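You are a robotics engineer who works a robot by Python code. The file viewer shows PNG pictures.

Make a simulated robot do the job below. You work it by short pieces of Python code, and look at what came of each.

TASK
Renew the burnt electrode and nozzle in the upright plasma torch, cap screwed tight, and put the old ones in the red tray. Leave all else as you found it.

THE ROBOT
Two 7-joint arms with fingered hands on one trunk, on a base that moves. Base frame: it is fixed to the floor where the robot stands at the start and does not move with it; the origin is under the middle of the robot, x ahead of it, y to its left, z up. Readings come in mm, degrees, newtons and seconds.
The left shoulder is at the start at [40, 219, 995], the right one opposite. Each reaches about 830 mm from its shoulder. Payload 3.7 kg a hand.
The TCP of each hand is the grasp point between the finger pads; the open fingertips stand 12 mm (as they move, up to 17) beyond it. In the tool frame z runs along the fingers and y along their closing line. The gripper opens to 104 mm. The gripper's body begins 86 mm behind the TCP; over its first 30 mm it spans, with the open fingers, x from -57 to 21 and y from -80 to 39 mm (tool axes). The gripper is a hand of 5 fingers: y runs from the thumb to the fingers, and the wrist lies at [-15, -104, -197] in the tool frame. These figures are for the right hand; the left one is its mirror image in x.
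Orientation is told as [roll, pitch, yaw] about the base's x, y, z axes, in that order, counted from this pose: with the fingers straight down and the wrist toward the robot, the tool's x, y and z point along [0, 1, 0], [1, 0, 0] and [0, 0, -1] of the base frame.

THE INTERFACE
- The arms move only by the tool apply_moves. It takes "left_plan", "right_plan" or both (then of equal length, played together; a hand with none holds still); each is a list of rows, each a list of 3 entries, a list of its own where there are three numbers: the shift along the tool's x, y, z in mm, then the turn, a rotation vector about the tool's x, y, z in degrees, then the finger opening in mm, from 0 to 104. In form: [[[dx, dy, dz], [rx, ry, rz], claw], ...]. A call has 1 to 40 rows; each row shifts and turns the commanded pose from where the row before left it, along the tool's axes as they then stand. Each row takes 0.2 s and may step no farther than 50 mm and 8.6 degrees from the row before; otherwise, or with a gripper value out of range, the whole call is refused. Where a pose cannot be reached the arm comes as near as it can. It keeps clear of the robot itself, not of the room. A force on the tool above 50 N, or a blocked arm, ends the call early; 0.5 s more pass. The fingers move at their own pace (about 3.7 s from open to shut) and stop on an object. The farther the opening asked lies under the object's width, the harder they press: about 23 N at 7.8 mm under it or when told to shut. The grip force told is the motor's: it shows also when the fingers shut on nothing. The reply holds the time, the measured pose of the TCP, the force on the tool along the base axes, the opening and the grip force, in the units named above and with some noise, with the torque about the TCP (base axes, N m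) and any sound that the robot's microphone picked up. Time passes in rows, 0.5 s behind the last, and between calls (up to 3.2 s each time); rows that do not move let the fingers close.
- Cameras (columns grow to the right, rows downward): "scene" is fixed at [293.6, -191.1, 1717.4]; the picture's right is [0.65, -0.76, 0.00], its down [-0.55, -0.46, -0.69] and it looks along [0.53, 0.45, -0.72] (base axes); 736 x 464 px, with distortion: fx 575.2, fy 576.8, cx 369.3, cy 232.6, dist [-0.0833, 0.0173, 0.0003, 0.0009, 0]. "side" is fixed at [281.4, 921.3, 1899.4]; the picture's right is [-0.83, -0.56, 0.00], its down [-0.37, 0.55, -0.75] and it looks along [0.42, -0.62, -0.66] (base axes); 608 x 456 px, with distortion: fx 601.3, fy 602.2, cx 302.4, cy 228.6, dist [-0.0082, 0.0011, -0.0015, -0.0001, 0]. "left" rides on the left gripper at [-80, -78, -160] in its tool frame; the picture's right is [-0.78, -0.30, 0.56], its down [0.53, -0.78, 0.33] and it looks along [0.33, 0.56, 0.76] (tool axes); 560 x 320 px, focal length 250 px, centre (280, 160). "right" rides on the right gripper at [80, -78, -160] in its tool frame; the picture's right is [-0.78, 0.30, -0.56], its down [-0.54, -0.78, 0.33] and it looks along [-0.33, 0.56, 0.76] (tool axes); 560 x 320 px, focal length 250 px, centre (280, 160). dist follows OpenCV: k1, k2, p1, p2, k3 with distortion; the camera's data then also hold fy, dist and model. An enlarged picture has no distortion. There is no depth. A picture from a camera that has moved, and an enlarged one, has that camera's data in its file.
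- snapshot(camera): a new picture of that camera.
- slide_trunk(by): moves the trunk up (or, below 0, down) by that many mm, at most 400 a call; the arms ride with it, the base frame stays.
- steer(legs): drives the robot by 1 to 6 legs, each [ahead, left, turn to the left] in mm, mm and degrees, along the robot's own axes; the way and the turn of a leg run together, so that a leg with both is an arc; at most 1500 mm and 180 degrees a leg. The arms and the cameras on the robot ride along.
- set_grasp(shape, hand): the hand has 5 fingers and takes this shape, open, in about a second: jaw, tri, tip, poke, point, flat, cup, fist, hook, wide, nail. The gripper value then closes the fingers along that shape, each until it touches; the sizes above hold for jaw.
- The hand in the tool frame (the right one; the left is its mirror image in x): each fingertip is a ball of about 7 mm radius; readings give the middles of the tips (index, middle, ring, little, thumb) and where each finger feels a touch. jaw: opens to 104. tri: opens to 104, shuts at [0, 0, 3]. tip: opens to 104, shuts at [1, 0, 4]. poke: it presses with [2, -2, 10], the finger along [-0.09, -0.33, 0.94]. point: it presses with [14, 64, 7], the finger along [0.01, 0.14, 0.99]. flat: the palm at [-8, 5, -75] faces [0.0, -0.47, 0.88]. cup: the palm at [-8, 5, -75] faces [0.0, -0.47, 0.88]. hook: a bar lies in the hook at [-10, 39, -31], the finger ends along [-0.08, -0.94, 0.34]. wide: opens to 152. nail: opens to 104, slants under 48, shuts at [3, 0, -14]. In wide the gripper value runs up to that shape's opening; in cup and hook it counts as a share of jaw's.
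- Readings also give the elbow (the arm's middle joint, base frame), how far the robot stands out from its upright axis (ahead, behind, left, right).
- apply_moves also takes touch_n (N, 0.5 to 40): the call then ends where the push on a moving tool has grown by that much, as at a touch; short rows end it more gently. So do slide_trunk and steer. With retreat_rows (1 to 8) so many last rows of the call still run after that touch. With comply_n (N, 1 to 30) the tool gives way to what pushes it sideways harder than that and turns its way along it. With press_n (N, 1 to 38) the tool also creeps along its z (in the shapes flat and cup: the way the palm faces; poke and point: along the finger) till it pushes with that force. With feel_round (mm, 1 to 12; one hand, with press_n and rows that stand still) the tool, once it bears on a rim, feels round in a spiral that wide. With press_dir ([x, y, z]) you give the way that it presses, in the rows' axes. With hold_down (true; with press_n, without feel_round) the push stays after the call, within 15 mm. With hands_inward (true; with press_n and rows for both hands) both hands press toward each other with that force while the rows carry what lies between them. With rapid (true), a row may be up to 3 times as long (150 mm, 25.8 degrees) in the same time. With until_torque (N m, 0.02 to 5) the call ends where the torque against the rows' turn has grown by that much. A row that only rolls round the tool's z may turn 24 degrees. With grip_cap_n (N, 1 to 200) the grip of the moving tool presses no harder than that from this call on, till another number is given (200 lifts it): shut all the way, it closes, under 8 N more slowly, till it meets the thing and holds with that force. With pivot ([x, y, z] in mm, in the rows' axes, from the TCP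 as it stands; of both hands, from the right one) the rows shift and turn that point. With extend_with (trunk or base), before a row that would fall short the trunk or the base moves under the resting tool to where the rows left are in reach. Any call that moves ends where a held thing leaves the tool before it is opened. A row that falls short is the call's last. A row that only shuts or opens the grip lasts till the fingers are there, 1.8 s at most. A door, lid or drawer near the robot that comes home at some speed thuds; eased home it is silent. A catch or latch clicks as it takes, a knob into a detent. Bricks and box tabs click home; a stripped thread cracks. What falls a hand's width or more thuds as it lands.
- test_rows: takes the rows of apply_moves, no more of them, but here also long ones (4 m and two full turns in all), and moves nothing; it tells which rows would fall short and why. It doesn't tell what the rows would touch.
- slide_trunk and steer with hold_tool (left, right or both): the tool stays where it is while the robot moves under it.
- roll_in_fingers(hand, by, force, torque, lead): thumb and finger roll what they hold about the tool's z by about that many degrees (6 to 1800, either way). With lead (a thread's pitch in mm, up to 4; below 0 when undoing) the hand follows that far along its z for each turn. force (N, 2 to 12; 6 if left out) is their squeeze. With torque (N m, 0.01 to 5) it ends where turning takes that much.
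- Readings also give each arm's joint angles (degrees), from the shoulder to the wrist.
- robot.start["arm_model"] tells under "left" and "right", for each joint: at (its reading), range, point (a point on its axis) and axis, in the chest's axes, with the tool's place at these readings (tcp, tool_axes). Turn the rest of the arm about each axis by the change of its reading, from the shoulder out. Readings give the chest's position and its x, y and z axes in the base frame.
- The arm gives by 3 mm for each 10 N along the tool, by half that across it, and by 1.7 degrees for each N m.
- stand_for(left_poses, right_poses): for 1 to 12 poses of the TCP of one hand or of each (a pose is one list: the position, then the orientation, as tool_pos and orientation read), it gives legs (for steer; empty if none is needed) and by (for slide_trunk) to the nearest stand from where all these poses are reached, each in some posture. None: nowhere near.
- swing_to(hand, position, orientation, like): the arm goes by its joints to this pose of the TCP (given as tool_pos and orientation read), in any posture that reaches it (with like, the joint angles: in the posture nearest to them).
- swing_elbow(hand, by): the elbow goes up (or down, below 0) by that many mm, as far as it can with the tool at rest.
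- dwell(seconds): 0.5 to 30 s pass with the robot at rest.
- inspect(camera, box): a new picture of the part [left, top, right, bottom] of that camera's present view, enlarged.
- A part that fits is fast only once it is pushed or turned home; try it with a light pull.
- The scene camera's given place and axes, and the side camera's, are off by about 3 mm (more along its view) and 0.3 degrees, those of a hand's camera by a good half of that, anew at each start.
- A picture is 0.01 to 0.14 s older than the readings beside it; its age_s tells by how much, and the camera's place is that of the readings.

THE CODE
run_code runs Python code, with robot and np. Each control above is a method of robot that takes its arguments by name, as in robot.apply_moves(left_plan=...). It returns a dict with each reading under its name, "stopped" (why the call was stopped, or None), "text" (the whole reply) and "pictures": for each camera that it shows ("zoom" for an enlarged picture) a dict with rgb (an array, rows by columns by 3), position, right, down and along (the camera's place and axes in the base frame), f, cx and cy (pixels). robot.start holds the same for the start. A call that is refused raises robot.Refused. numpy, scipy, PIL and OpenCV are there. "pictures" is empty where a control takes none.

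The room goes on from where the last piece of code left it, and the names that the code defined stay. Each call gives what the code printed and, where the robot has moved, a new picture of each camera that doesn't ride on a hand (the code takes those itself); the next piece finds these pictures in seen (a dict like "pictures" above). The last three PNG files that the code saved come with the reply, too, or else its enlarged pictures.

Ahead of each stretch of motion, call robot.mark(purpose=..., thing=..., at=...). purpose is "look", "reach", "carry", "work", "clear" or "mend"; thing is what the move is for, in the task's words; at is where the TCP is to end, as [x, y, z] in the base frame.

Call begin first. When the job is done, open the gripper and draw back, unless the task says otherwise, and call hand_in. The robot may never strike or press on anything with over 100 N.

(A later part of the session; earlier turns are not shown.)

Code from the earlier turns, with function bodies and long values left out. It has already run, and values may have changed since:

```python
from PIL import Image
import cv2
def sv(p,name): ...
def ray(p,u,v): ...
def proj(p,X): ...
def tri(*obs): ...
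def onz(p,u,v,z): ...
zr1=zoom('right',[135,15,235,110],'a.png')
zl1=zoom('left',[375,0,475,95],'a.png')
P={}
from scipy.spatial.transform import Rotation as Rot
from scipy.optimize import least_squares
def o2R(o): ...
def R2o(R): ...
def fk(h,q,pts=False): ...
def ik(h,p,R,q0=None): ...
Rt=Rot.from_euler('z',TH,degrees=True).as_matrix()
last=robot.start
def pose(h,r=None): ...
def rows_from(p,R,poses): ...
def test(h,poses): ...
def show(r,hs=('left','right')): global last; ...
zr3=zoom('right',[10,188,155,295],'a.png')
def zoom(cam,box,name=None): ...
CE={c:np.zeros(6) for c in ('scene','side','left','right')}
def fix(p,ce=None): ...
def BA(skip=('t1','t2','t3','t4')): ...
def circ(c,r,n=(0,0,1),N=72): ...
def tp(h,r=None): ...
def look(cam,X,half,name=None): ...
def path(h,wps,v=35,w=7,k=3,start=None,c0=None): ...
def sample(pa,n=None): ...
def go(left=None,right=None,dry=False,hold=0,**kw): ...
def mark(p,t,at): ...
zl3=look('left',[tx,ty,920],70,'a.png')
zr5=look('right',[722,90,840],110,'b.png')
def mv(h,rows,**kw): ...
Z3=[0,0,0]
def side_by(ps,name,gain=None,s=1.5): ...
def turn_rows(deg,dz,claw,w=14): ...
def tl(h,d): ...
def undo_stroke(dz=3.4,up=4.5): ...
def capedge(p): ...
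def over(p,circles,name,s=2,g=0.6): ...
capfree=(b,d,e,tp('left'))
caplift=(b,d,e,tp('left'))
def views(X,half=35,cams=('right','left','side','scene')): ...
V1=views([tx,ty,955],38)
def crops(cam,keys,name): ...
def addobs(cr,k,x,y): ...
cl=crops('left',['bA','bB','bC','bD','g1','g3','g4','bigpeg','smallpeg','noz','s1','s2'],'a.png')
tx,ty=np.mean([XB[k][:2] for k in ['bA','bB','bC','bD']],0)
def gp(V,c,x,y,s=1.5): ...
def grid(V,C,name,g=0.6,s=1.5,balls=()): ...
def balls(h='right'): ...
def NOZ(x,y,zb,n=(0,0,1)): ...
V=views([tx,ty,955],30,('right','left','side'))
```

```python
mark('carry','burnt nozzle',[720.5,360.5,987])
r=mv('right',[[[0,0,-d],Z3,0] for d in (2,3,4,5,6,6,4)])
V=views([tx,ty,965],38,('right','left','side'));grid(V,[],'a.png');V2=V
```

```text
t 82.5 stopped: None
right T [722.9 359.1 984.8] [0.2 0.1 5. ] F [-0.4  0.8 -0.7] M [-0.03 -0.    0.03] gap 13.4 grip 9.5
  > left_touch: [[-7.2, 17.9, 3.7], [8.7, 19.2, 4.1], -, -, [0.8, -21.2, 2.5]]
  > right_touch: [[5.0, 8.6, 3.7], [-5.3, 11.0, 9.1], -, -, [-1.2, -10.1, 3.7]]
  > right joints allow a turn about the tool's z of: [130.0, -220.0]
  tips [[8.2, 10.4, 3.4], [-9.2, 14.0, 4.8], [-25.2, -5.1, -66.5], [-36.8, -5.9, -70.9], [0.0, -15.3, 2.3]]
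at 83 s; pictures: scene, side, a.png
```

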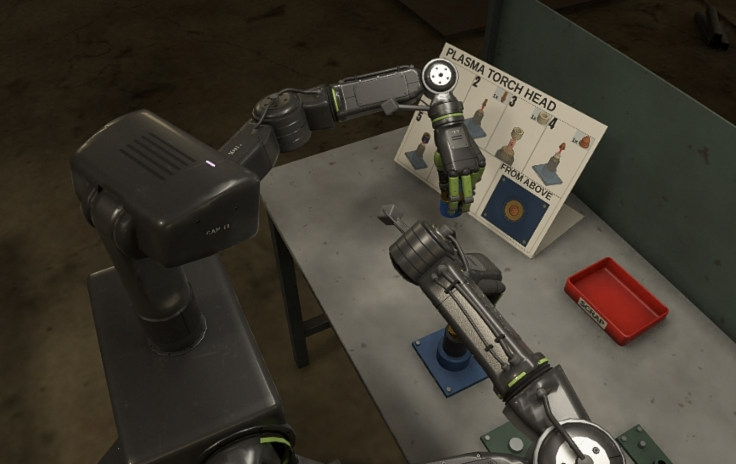

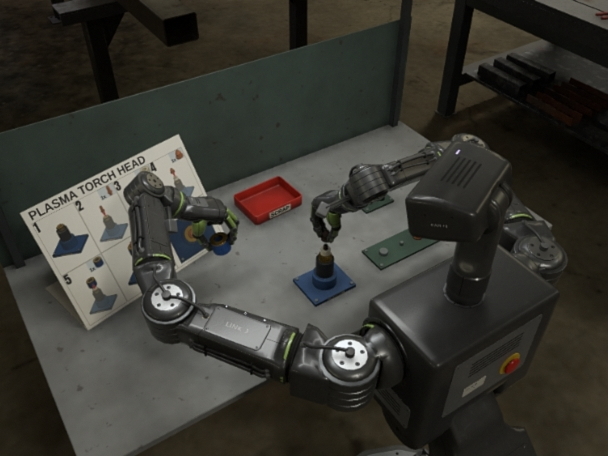

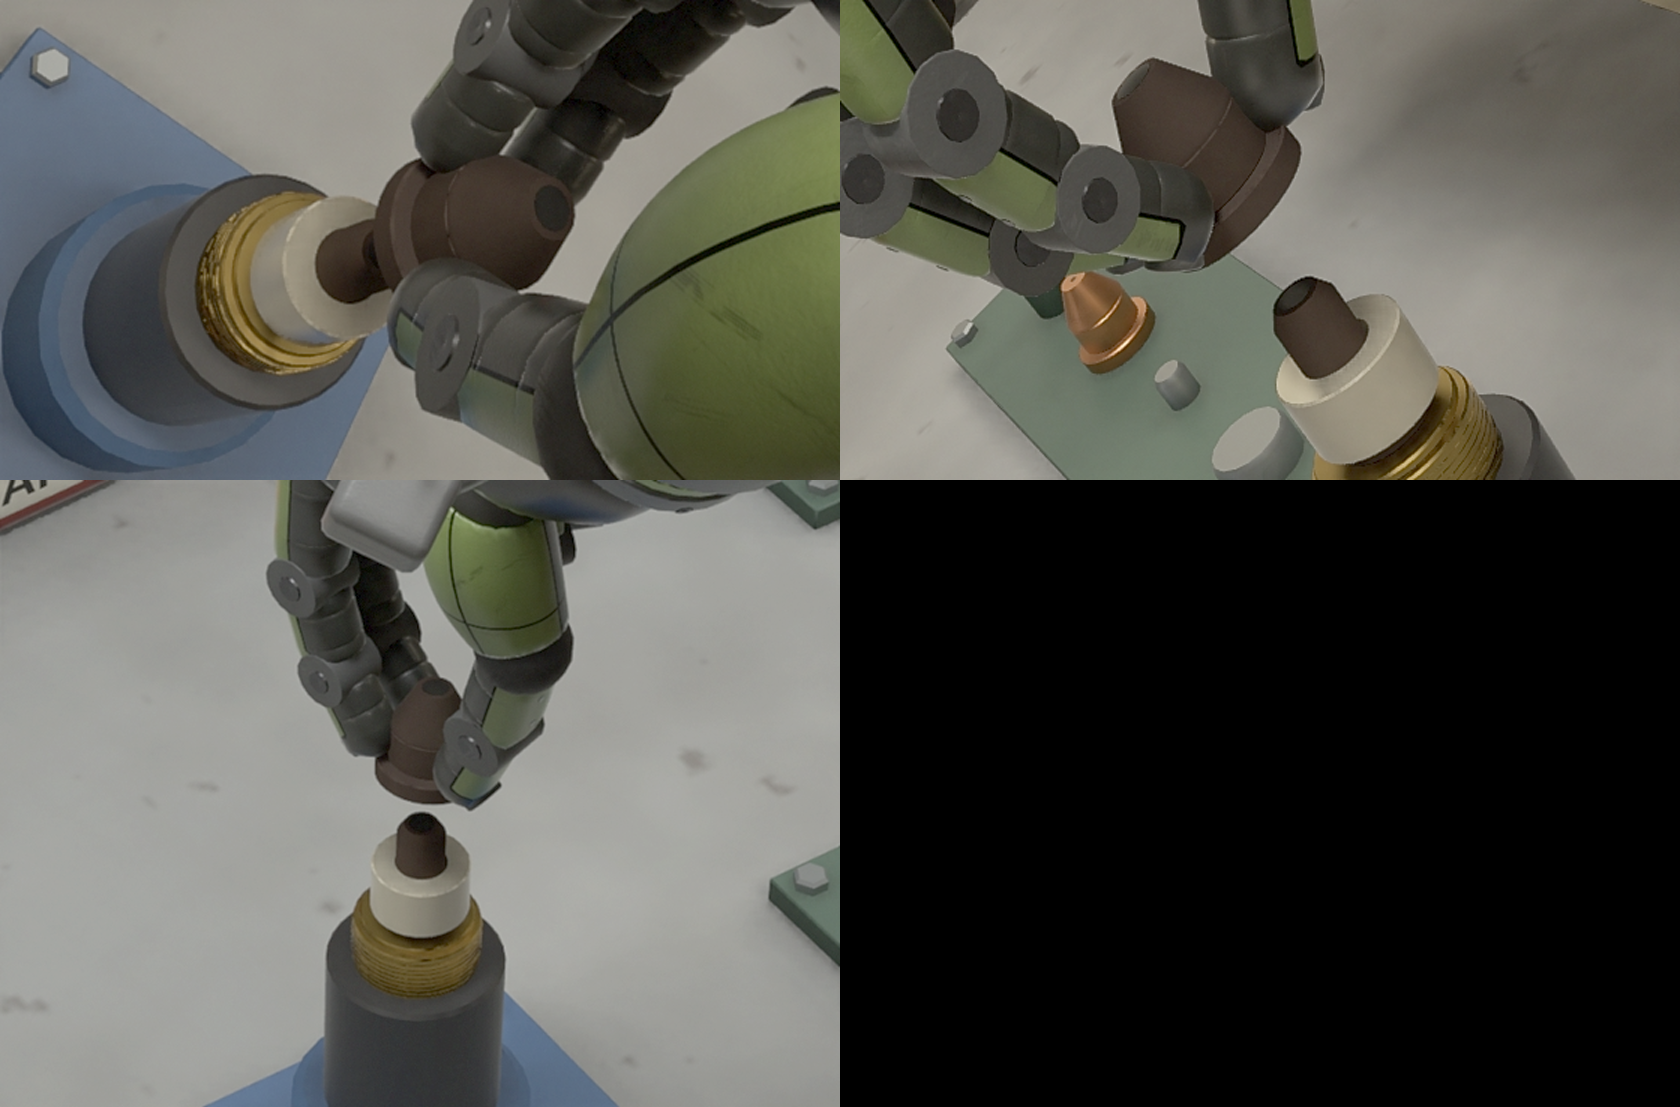

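```python
pV=np.array([722.2,359.9,1001.]);RV=o2R([0,-0.4,5.1]);TH_=[]
for x,y in [(520,752),(536,737),(565,690),(575,660),(572,620),(588,570),(580,500)]:
    o,d=ray(*gp(V1,'side',x,y));o=RV.T@(o-pV);d=RV.T@d;X=o+d*(-4-o[0])/d[0];TH_.append(X);print(X.round(1))
def now(h):
    p=robot.snapshot(camera=h)['pictures'][h];sg=1 if h=='right' else -1
    A=np.array([p['right'],p['down'],p['along']],float).T;return A,np.array(p['position'],float)
CAMT={}
for h,p0 in (('right',zr1),('left',zl1)):
    p,R=pose(h,robot.start);A=np.array([p0['right'],p0['down'],p0['along']],float).T;CAMT[h]=(R.T@A,R.T@(p0['position']-p));print(CAMT[h][1])
def live(h):
    A,c=now(h);R=Rot.from_matrix(A@CAMT[h][0].T).as_matrix();return Rt.T@(c-R@CAMT[h][1]),Rt.T@R
for h in ('left','right'): p,R=live(h);print(p.round(1),R2o(R).round(1),tp(h)[0].round(1))
for u,pit in [(1060,-12),(1068,-15),(1072,-18)]:
    R=o2R([0,pit,10]);print(u,pit,[(np.array([u,290,846])+R@(X+[0,5,0])).round()[[0,2]].tolist() for X in TH_])
    go(right=path('right',[([800,350,995],[0,-3,5],0),([u-25,292,915],[0,pit,10],0),([u,290,846],[0,pit,10],0,20)]),dry=True)
```

```text
[ -4. -30.  13.]
[ -4.  -35.1   4.5]
[ -4.  -43.8 -16.4]
[ -4.  -46.5 -27.4]
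[ -4.  -44.7 -38.2]
[ -4.  -48.8 -56. ]
[ -4.  -44.8 -73.7]
[  79.88843831  -76.01952097 -160.20724034]
[ -79.8237045   -75.95280889 -158.37539904]
[836.5 573.4 979.5] [ -0.1 -10.  -99.8] [836.  569.3 979.6]
[719.8 358.9 986.2] [-0.   0.1  4.9] [722.9 359.1 984.8]
1060 -12 [[1039.0, 828.0], [1033.0, 835.0], [1020.0, 854.0], [1015.0, 864.0], [1015.0, 875.0], [1007.0, 892.0], [1007.0, 910.0]]
17 rows every row is in reach
right fingertips at the last pose, as now bent (base frame): [[1100.0, -142.0, 846.0], [1099.0, -159.0, 844.0], [1063.0, -167.0, 910.0], [1059.0, -178.0, 915.0], [1073.0, -144.0, 840.0]]
1068 -15 [[1048.0, 827.0], [1041.0, 834.0], [1028.0, 852.0], [1022.0, 862.0], [1021.0, 873.0], [1013.0, 889.0], [1012.0, 907.0]]
17 rows every row is in reach
right fingertips at the last pose, as now bent (base frame): [[1107.0, -145.0, 846.0], [1106.0, -163.0, 845.0], [1067.0, -170.0, 909.0], [1062.0, -181.0, 913.0], [1081.0, -148.0, 839.0]]
1072 -18 [[1053.0, 826.0], [1046.0, 832.0], [1031.0, 850.0], [1025.0, 859.0], [1024.0, 870.0], [1015.0, 886.0], [1013.0, 904.0]]
17 rows every row is in reach
right fingertips at the last pose, as now bent (base frame): [[1111.0, -147.0, 847.0], [1110.0, -164.0, 846.0], [1068.0, -170.0, 908.0], [1063.0, -182.0, 912.0], [1085.0, -149.0, 839.0]]
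at 83 s; pictures: scene, side
```

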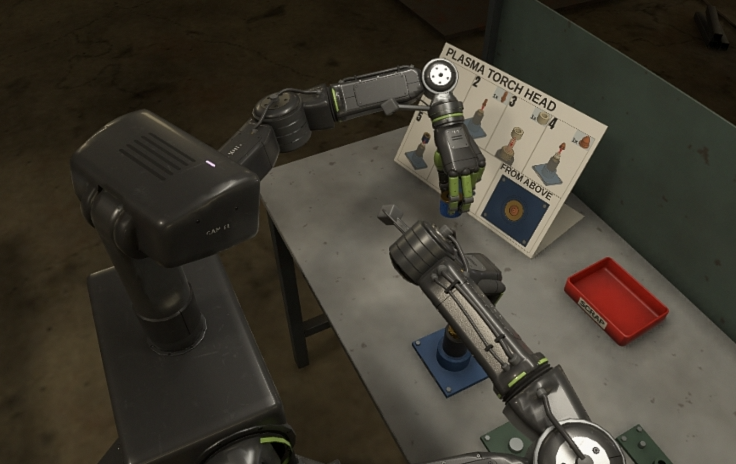

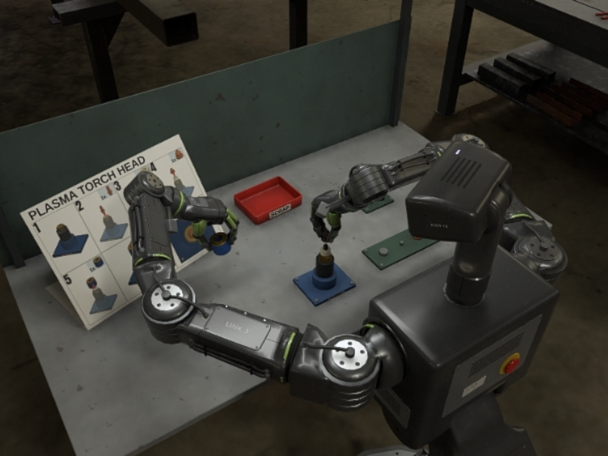

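```python
for h,sg in (('right',1),('left',-1)):
    print(CAMT[h][0].T.round(4));CAMT[h]=(CAMT[h][0],np.array([80.*sg,-78,-160]))
def pic_tcp(p):
    h=p['cam'];A=np.array([p['right'],p['down'],p['along']],float).T;R=Rot.from_matrix(A@CAMT[h][0].T).as_matrix();return (Rt.T@(p['position']-R@CAMT[h][1])),Rt.T@R
for nm,p in [('V1l',V1['left']),('V2l',V2['left']),('V1r',V1['right']),('V2r',V2['right']),('zl3',zl3),('zr5',zr5),('zr3',zr3),('capfree',capfree[0]),('caplift',caplift[0])]:
    a,R=pic_tcp(p);print(nm,a.round(1),R2o(R).round(2),p['age_s'])
for h in ('left','right'): p,R=live(h);print(p.round(1),R2o(R).round(2),tp(h)[0].round(1))
print(last['robot x, y, heading'],last['chest position'])
```

```text
[[-0.7771  0.2974 -0.5546]
 [-0.5353 -0.7758  0.3341]
 [-0.3308  0.5565  0.7621]]
[[-0.7775 -0.2934  0.5563]
 [ 0.5332 -0.7765  0.3357]
 [ 0.3335  0.5577  0.7601]]
V1l [834.  570.8 978.5] [-9.000e-02 -9.910e+00 -9.981e+01] 0.055
V2l [836.2 571.1 978.2] [-9.000e-02 -9.980e+00 -9.978e+01] 0.047
V1r [ 722.7  358.2 1001. ] [-0.06 -0.39  4.91] 0.047
V2r [721.8 359.  986.4] [-0.02  0.13  4.89] 0.04
zl3 [720.  358.5 997.1] [  -0.18    0.44 -119.99] 0.042
zr5 [719.9  89.9 992.8] [-9.000e-02  1.000e-02  1.982e+01] 0.034
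zr3 [ 770.8  249.4 1154.1] [-0.14  0.15 -0.21] 0.042
capfree [722.  358.5 944.3] [ 0.33  0.13 79.61] 0.025
caplift [ 721.9  358.9 1004.5] [ 0.35  0.18 79.54] 0.052
[836.2 571.1 978.2] [-9.000e-02 -9.980e+00 -9.978e+01] [836.  569.3 979.6]
[721.8 359.  986.4] [-0.02  0.13  4.89] [722.9 359.1 984.8]
[416.2, 219.6, -23.0] [417.6, 225.3, 1091.2]
at 83 s; pictures: none, as the robot has not moved
```

```python
np.set_printoptions(suppress=True)
CMD={'right':[np.array([721.3,359.4,985.9]),o2R([0.1,0.1,5.0]),6],'left':[np.array([835.1,570.4,979.0]),o2R([-0.1,-10,-99.8]),4]}
def track(r,plans,free=True):
    for h in ('left','right'):
        p,R,n=CMD[h];rows=plans.get(h+'_plan')
        for d,w,c in rows or []:
            p=p+R@np.array(d,float);R=R@Rot.from_rotvec(np.radians(w)).as_matrix()
        pm,Rm=tp(h,r);pl_,Rl=live(h);pm=(pm+pl_)/2
        if rows and (r['stopped'] or not free): n=0
        if rows: print('  resid',h,(pm-p).round(1))
        n=min(n+1,14);p=p+(pm-p)/n;R=R@Rot.from_rotvec(Rot.from_matrix(R.T@Rm).as_rotvec()/max(n,3)).as_matrix()
        CMD[h]=[p,R,n]
        if rows: print('  cmd',h,p.round(2),R2o(R).round(2))
def mv(h,rows,**kw):
    r=robot.apply_moves(**{h+'_plan':rows},**kw);show(r,[h]);print('  tips',[r[h+'_fingertips'][i] for i in(0,1,4)]);track(r,{h+'_plan':rows},free=not({'press_n','comply_n'}&set(kw)));return r
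_path=path
def path(h,wps,**kw): return _path(h,wps,start=tuple(CMD[h][:2]),**kw)
def go(left=None,right=None,dry=False,hold=0,pre=None,post=None,**kw):
    pas={h:p for h,p in(('left',left),('right',right)) if p};n=max(int(np.ceil(p['ts'][-1]+p['k'])) for p in pas.values())
    pl={h+'_plan':(pre or [])+sample(p,n)+(post or []) for h,p in pas.items()}
    for v in pl.values(): v+= [[[0,0,0],[0,0,0],v[-1][2]]]*hold
    t=robot.test_rows(**pl)['text']
    if dry or 'every row is in reach' not in t: print(n,'rows',t)
    if dry: return
    if 'every row is in reach' not in t: raise Exception('not in reach')
    r=robot.apply_moves(**pl,**kw);show(r,list(pas));track(r,pl);return r
def tl(h,d): return (CMD[h][1].T@np.array(d,float)).round(3).tolist()
def balls(h='right'):
    p,R,_=CMD[h];return [p+R@np.array(last[h+'_fingertips'][i]) for i in (0,1,4)]
mark('carry','burnt nozzle',[1064,335,849])
r=go(right=path('right',[([790,355,992],[0,-3,5],0),([1040,337,925],[0,-17,12],0),([1062,335,885],[0,-17,12],0,22),([1064,335,849],[0,-17,12],0,14)]))
V=views([1064,335,840],45,('right','side','scene'));grid(V,[],'a.png')
```

```text
t 87.0 stopped: None
right T [1063.   332.4  848.5] [ -0.2 -16.9  11.8] F [-0.1 -0.1 -0.3] M [0. 0. 0.] gap 12.9 grip 9.6
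  > left_touch: [[-7.0, 18.5, 3.1], [7.9, 19.5, 3.8], -, -, [1.3, -20.8, 2.2]]
  > right_touch: [[5.0, 7.5, 3.2], [-4.8, 11.3, 9.1], -, -, [-1.4, -8.2, 2.8]]
  > right joints allow a turn about the tool's z of: [30.0, 0.0]
  resid right [-0.3 -2.9 -0.6]
  cmd right [1063.95  334.59  848.92] [ -0.03 -16.99  11.97]
at 87 s; pictures: scene, side, a.png
```

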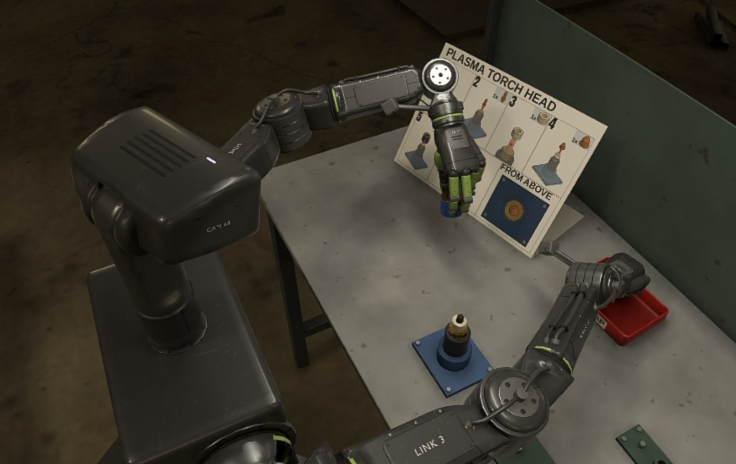

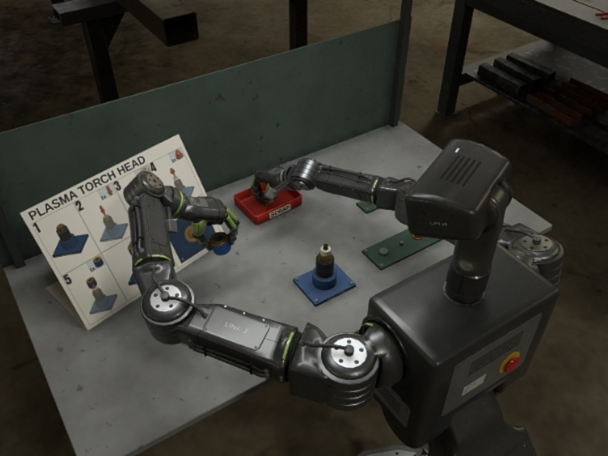

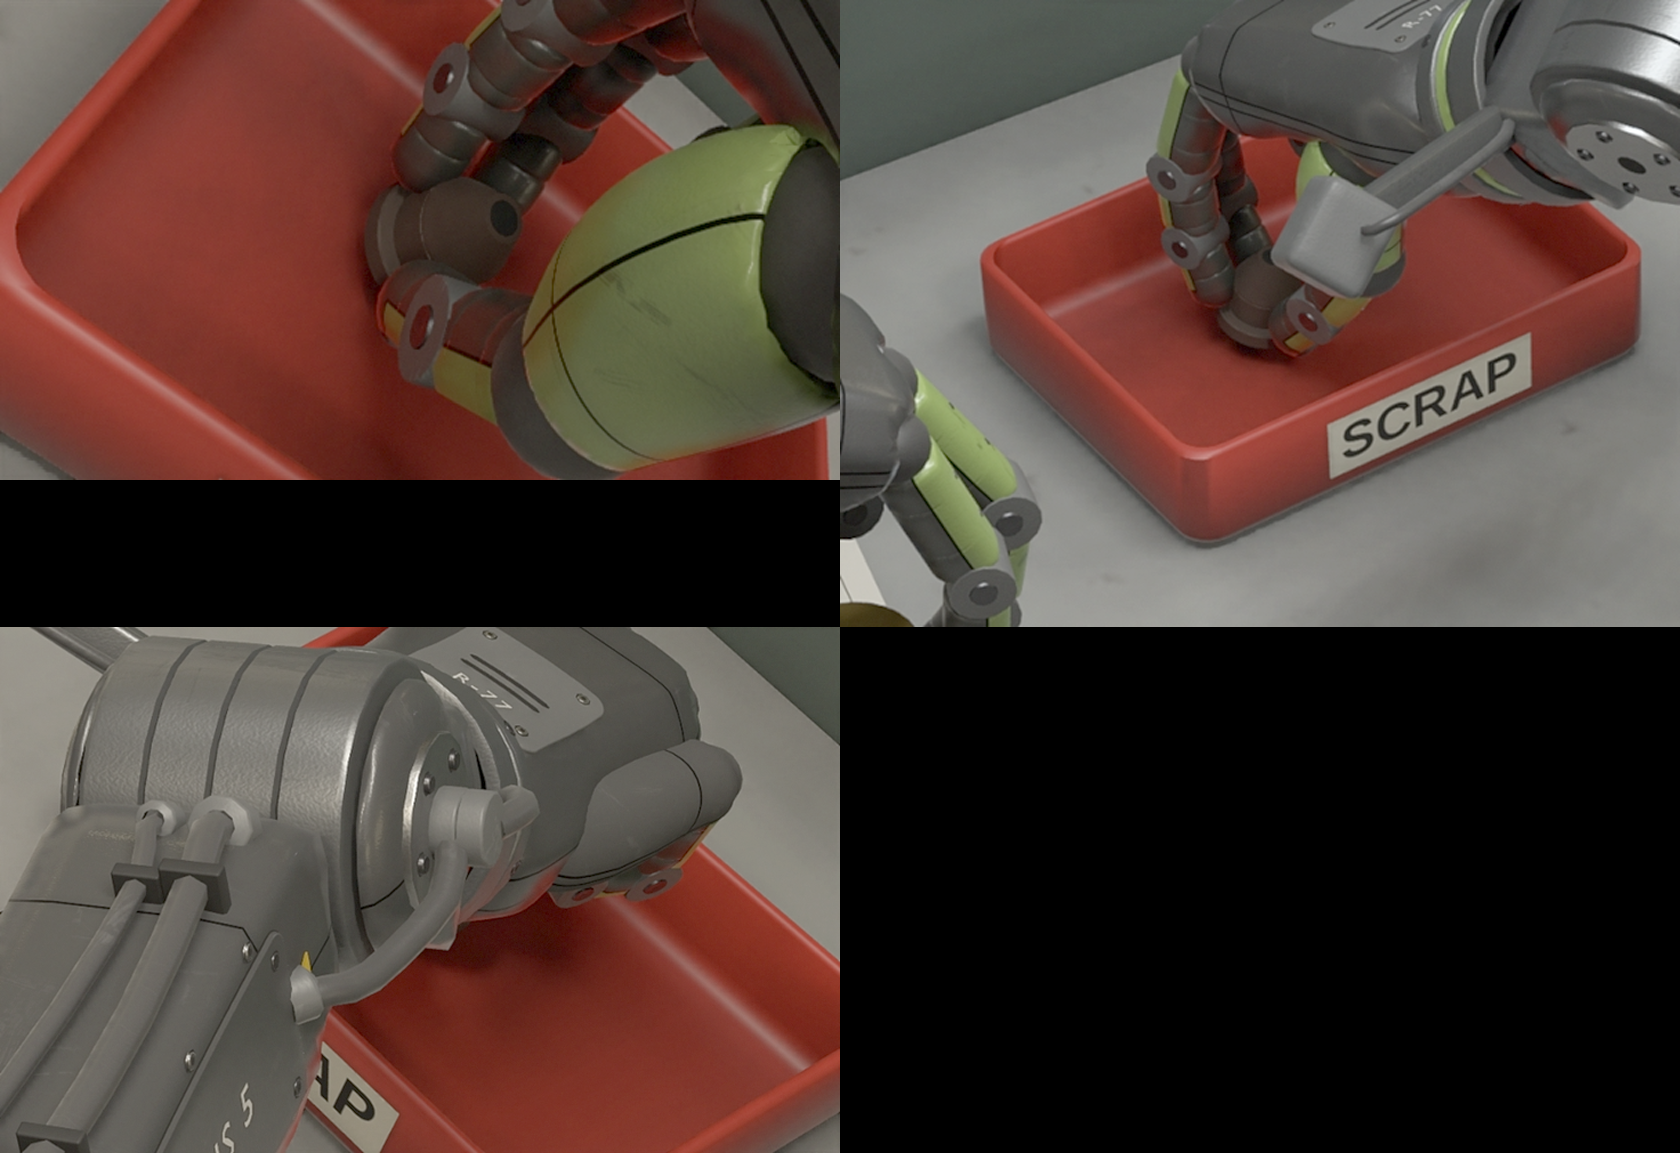

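```python
DP={}
def fix(p,ce=None):
    e=(ce or CE)[p['cam']]
    if ce is None: e=e+DP.get((p['cam'],)+tuple(p['position']),0)
    A=np.array([p['right'],p['down'],p['along']],float).T
    U,_,V=np.linalg.svd(A);A=U@V
    q=dict(p);q['position']=Rt.T@(np.array(p['position'])+A@e[:3]);B=Rt.T@A@Rot.from_rotvec(np.radians(e[3:])).as_matrix()
    q['right'],q['down'],q['along']=B.T;return q
def BA(skip=('t1','t2','t3','t4')):
    names=[k for k in P if k not in skip];cams=list(CE)
    keys=sorted({(o[0]['cam'],)+tuple(o[0]['position']) for k in names for o in P[k] if o[0]['cam'] in('left','right')})
    X0=np.array([tri(*[(fix(o[0]),o[1],o[2]) for o in P[k]])[0] for k in names])
    sig={'scene':[2,2,4,.25,.25,.25],'side':[2,2,4,.25,.25,.25],'left':[1.2,1.2,2,.15,.15,.15],'right':[1.2,1.2,2,.15,.15,.15]}
    def f(x,det=False):
        ce={c:x[6*i:6*i+6] for i,c in enumerate(cams)};X=dict(zip(names,x[24:24+3*len(names)].reshape(-1,3)));dp=dict(zip(keys,x[24+3*len(names):].reshape(-1,6)))
        res=[ce[c]/sig[c] for c in cams]+[d/[.8,.8,.8,.1,.1,.1] for d in dp.values()];cache={};out={}
        for k in names:
            for (p,u,v) in P[k]:
                if id(p) not in cache:
                    kk=(p['cam'],)+tuple(p['position']);cache[id(p)]=fix(p,{p['cam']:ce[p['cam']]+dp.get(kk,0)})
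                e=proj(cache[id(p)],X[k])-[u,v];res.append(e/0.6);out.setdefault(k,[]).append(round(float(np.linalg.norm(e)),1))
        for g in (['bA','bB','bC','bD'],['g1','g2','g3','g4','s1','s2']):
            zz=np.array([X[k][2] for k in g]);res.append((zz-zz.mean())/0.1)
        res.append((np.mean([X[k][:2] for k in ['bA','bB','bC','bD']],0)-X['tip'][:2])/0.4)
        return (ce,X,out,dp) if det else np.concatenate(res)
    s=least_squares(f,np.r_[np.concatenate([CE[c] for c in cams]),X0.ravel(),np.concatenate([DP.get(k,np.zeros(6)) for k in keys])],loss='soft_l1',f_scale=2,max_nfev=12)
    ce,X,out,dp=f(s.x,True);CE.update(ce);DP.update(dp)
    for c in cams: print(c,ce[c].round(2))
    for i,k in enumerate(names): print(k,X[k].round(1),out[k])
    return X
XB=BA();tx,ty=np.mean([XB[k][:2] for k in ['bA','bB','bC','bD']],0);print(tx,ty)
LPARK={k:V1['left'][k] for k in('position','right','down','along')}
_look=look
def look(cam,X,half,name=None):
    p=_look(cam,X,half,name)
    if p is not None and cam=='left' and LPARK: p.update(LPARK)
    return p
V3=views([tx,ty,940],26,('left','side','scene'))
def RING(x,y,zb,n=(0,0,1)):
    n=np.array(n,float);b=np.array([x,y,zb]);return [(b,12,n),(b+15*n,12,n),(b+15*n,6.5,n)]
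def ELE(x,y,zb,n=(0,0,1)):
    n=np.array(n,float);b=np.array([x,y,zb]);return [(b,9,n),(b+3*n,9,n),(b+32*n,4.3,n)]
grid(V3,RING(tx-.7,ty,927.5)+ELE(tx-.7,ty,924.5)[2:],'a.png')
```

```text
scene [ 1.17  1.14  4.87 -0.13 -0.06  0.11]
side [ 0.23 -0.75  1.04  0.15  0.12  0.1 ]
left [-1.08  0.63 -0.62  0.01 -0.11 -0.06]
right [-1.18 -1.07  1.38  0.07  0.05 -0.2 ]
tip [722.4 360.  968.4] [0.6, 0.4, 0.3, 0.2, 0.2]
bA [680.6 411.6 835.4] [0.3, 0.5, 0.5, 1.1, 0.1, 0.1, 0.4, 0.3]
bB [680.7 307.9 835.4] [0.3, 0.1, 0.2, 0.2, 0.4, 0.2, 0.1]
bC [764.4 308.2 835.5] [0.8, 0.4, 0.6, 0.2, 0.6]
g1 [754.6 207.4 833.3] [0.5, 0.3, 0.4, 0.9, 0.1, 0.3, 0.6]
g3 [691.1 -26.2 833.3] [0.3, 0.6, 0.3]
bigpeg [722.7 175.5 839.6] [0.4, 2.1, 0.7, 0.4, 0.3, 0.4]
smallpeg [722.9 115.6 839.7] [0.7, 0.5, 0.7, 0.3, 0.2]
noz [723.   60.6 854.9] [0.6, 0.8, 0.3, 0.2, 0.8]
ele [723.2   5.6 871.8] [0.1, 0.4, 0.2]
s1 [919.5 102.8 833.2] [0.3, 0.2, 0.4, 0.2]
s2 [885.5 102.6 833.2] [0.5, 0.4, 0.4, 0.4]
speg [902.4  80.9 840.1] [0.6, 0.2, 0.5]
ssock [902.8  41.1 842.8] [0.1, 0.1]
bD [764.3 411.7 835.4] [0.5, 0.1, 0.3, 0.4, 0.3]
g2 [690.8 207.2 833.3] [0.6, 0.5, 0.3, 0.1]
g4 [755.2 -26.6 833.2] [0.7, 0.4, 0.3]
722.4799809433139 359.85046043705137
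at 87 s; pictures: a.png
```

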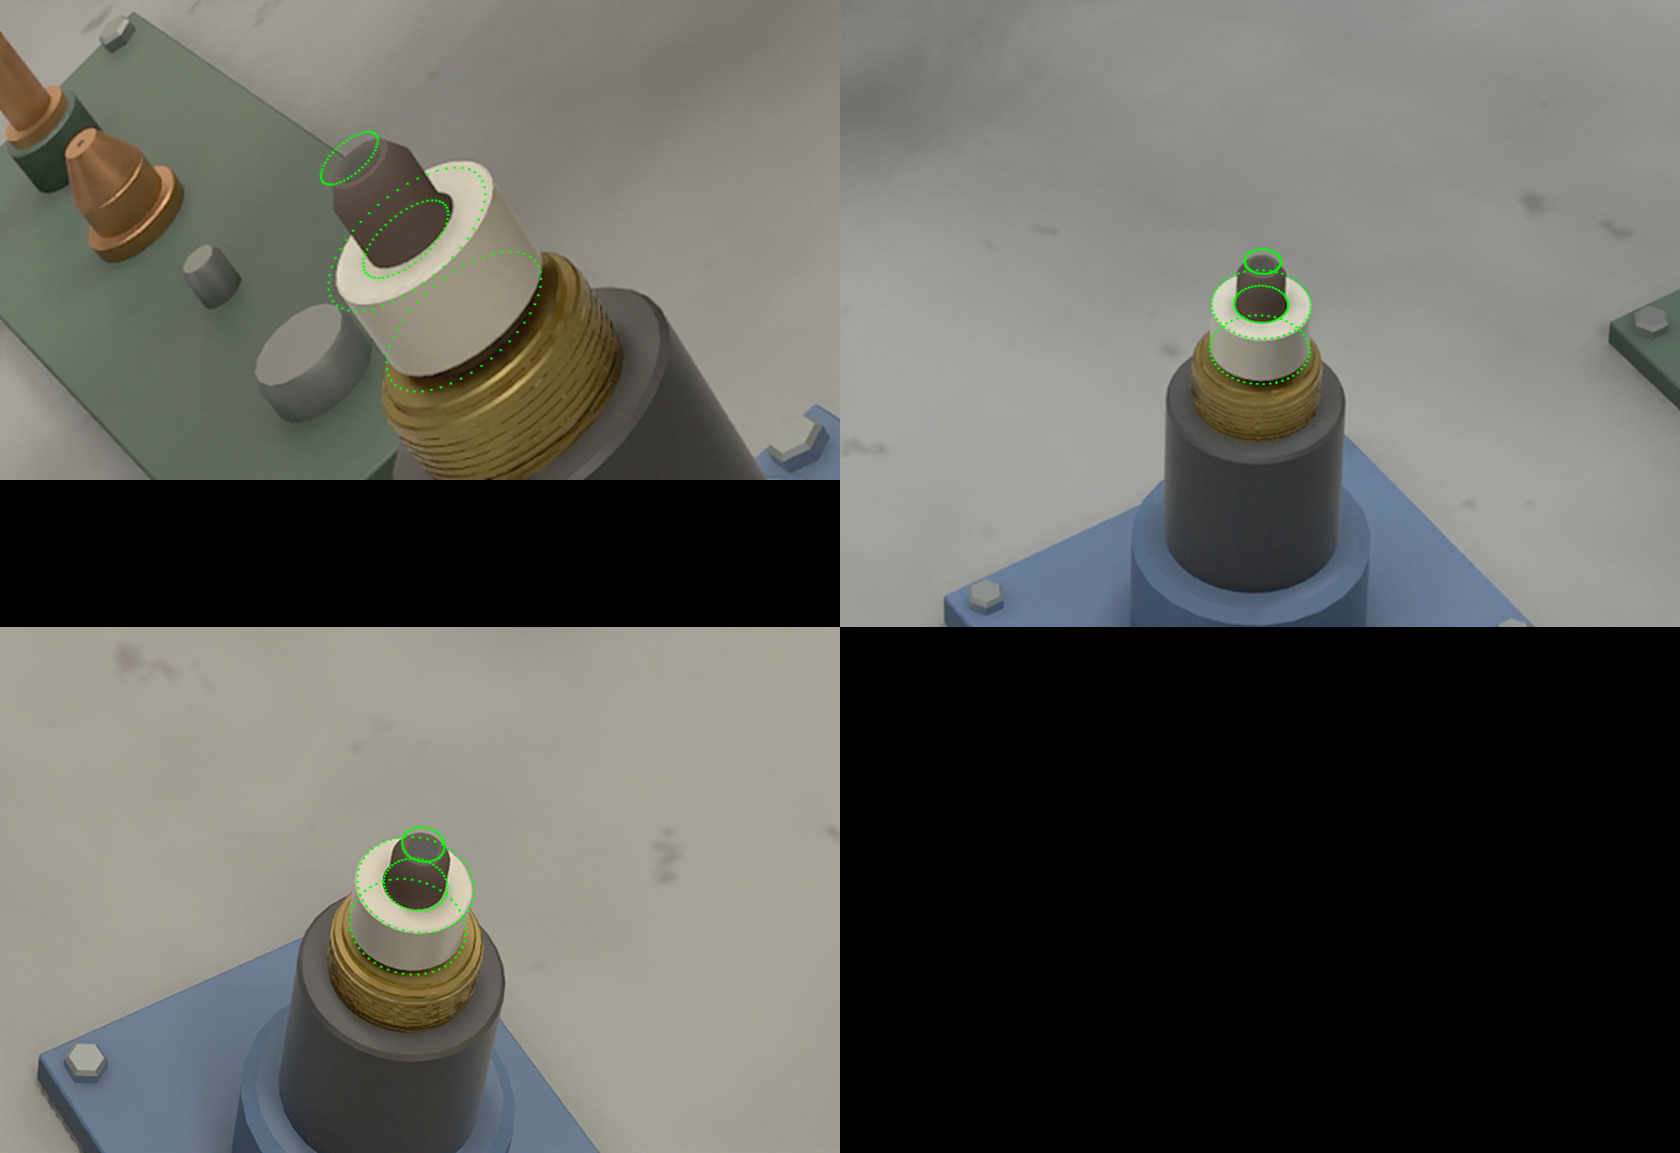

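```python
def reg_left(keys=('bA','bB','bC','bD','g1','s1','s2','bigpeg'),verbose=False):
    obs=[]
    for k in keys:
        p0,u0,v0=[o for o in P[k] if o[0] is cl[k][0]][0];p=look('left',XB[k],12)
        s=p['f']/p0['f'];u=p['cx']+(u0-p0['cx'])*s;v=p['cy']+(v0-p0['cy'])*s
        g=lambda p,u,v,s,h: cv2.warpAffine(np.asarray(p['rgb'],np.float32),np.array([[1/s,0,h-u/s],[0,1/s,h-v/s]]),(2*h+1,2*h+1),flags=cv2.INTER_CUBIC)
        m=cv2.matchTemplate(g(p,u,v,s,60),g(p0,u0,v0,1,35),cv2.TM_CCOEFF_NORMED);_,mx,_,(x,y)=cv2.minMaxLoc(m)
        if mx>.8 and 0<x<50 and 0<y<50:
            dx=x-25+.5*(m[y,x-1]-m[y,x+1])/(m[y,x-1]-2*mx+m[y,x+1]);dy=y-25+.5*(m[y-1,x]-m[y+1,x])/(m[y-1,x]-2*mx+m[y+1,x])
            obs.append((p0,XB[k],LUV[k]+[dx,dy]))
            if verbose: print(k,round(mx,2),round(dx,1),round(dy,1))
    f=lambda x: np.concatenate([(proj(fix(p,{'left':CE['left']+LDP0+x}),X)-uv)/.3 for p,X,uv in obs]+[x/[1.5,1.5,1.5,.15,.15,.15]])
    s=least_squares(f,np.zeros(6),loss='soft_l1');DP[LKEY]=LDP0+s.x;print('  left reg',len(obs),s.x.round(2),'rms px',(s.fun[:-6].std()*.3).round(2))
LKEY=('left',)+tuple(LPARK['position']);LDP0=DP[LKEY].copy();LUV={k:proj(fix(cl[k][0]),XB[k]) for k in cl}
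reg_left(verbose=True)
def RING(x,y,zb,n=(0,0,1)):
    n=np.array(n,float);b=np.array([x,y,zb]);return [(b,12,n),(b+14*n,12,n),(b+14*n,6.5,n)]
def ELE(x,y,zb,n=(0,0,1)):
    n=np.array(n,float);b=np.array([x,y,zb]);return [(b,9,n),(b+3*n,9,n),(b+30*n,4.3,n)]
grid(V3,RING(tx-.6,ty,928.5)+ELE(tx-.6,ty,925.5)[2:],'b.png')
Vp=views([723,60,845],45,('left',));grid(Vp,[([722.9,115.6,839.7],4.5),([722.9,115.6,829.7],5.5)]+NOZ(723,60.6,830)+ELE(723.2,5.6,841.8),'c.png')
OR=[0,-2.3,5]
mark('clear','burnt nozzle',[1064,335,847])
r=mv('right',[[tl('right',[0,0,-2]),Z3,0],[Z3,Z3,32]])
mark('reach','swirl ring',[721.4,359.9,941.6])
r=go(right=path('right',[([1058,336,890],None,34,20),([1030,338,925],None,36),([770,357,995],OR,38),([721.4,359.9,990],OR,38,25),([721.4,359.9,941.6],OR,36,13)]),hold=2)
reg_left();V=views([tx,ty,940],30,('right','left','side'));V['scene']=look('scene',[1064,320,840],70);print(np.round(balls(),1));grid(V,RING(tx-.6,ty,928.5),'a.png',balls=balls())
```

```text
bA 0.99 2.9 -5.2
bB 0.98 2.5 -4.5
bC 0.98 1.9 -3.9
bD 0.98 2.2 -4.6
g1 0.97 1.9 -3.3
s1 0.99 1.4 -2.6
s2 0.96 1.3 -2.3
bigpeg 0.83 -1.3 0.0
  left reg 8 [-0.19  1.29  0.47  0.04 -0.03 -0.01] rms px 1.1
t 88.5 stopped: None
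right T [1063.1  332.1  845.9] [ -0.2 -16.9  11.8] F [-0.2  0.4  1.1] M [ 0.    0.   -0.02] gap 32.9 grip 0.0
  > left_touch: [[-6.3, 17.9, 3.1], [7.9, 19.0, 3.8], -, -, [0.1, -21.7, 3.5]]
  > right joints allow a turn about the tool's z of: [30.0, 0.0]
  tips [[9.6, 23.3, 4.5], [-9.1, 22.6, 4.2], [-0.6, -24.4, 2.8]]
  resid right [-0.3 -2.4 -0.4]
  cmd right [1063.91  334.3   846.87] [ -0.05 -16.98  11.95]
t 93.7 stopped: None
right T [720.  361.2 941. ] [-0.3 -2.2  5. ] F [-0.3 -0.6  0.2] M [-0.01  0.02  0.03] gap 37.0 grip 0.1
  > left_mean force: [0.15, -0.2, -0.51]
  > left_touch: [[-6.8, 17.4, 4.4], [8.7, 19.2, 4.4], -, -, [1.0, -20.7, 2.5]]
  > right_mean force: [0.0, 0.29, -0.12]
  > right joints allow a turn about the tool's z of: [120.0, -240.0]
  resid right [-0.6  0.2 -0.6]
  cmd right [721.33 359.92 941.53] [-0.03 -2.29  5.  ]
  left reg 7 [-0.02  0.93  0.47  0.01 -0.04 -0.01] rms px 0.12
[[745.3 371.1 937.9]
 [747.2 353.1 937.7]
 [695.4 357.  937. ]]
at 94 s; pictures: scene, side, b.png, c.png, a.png
```

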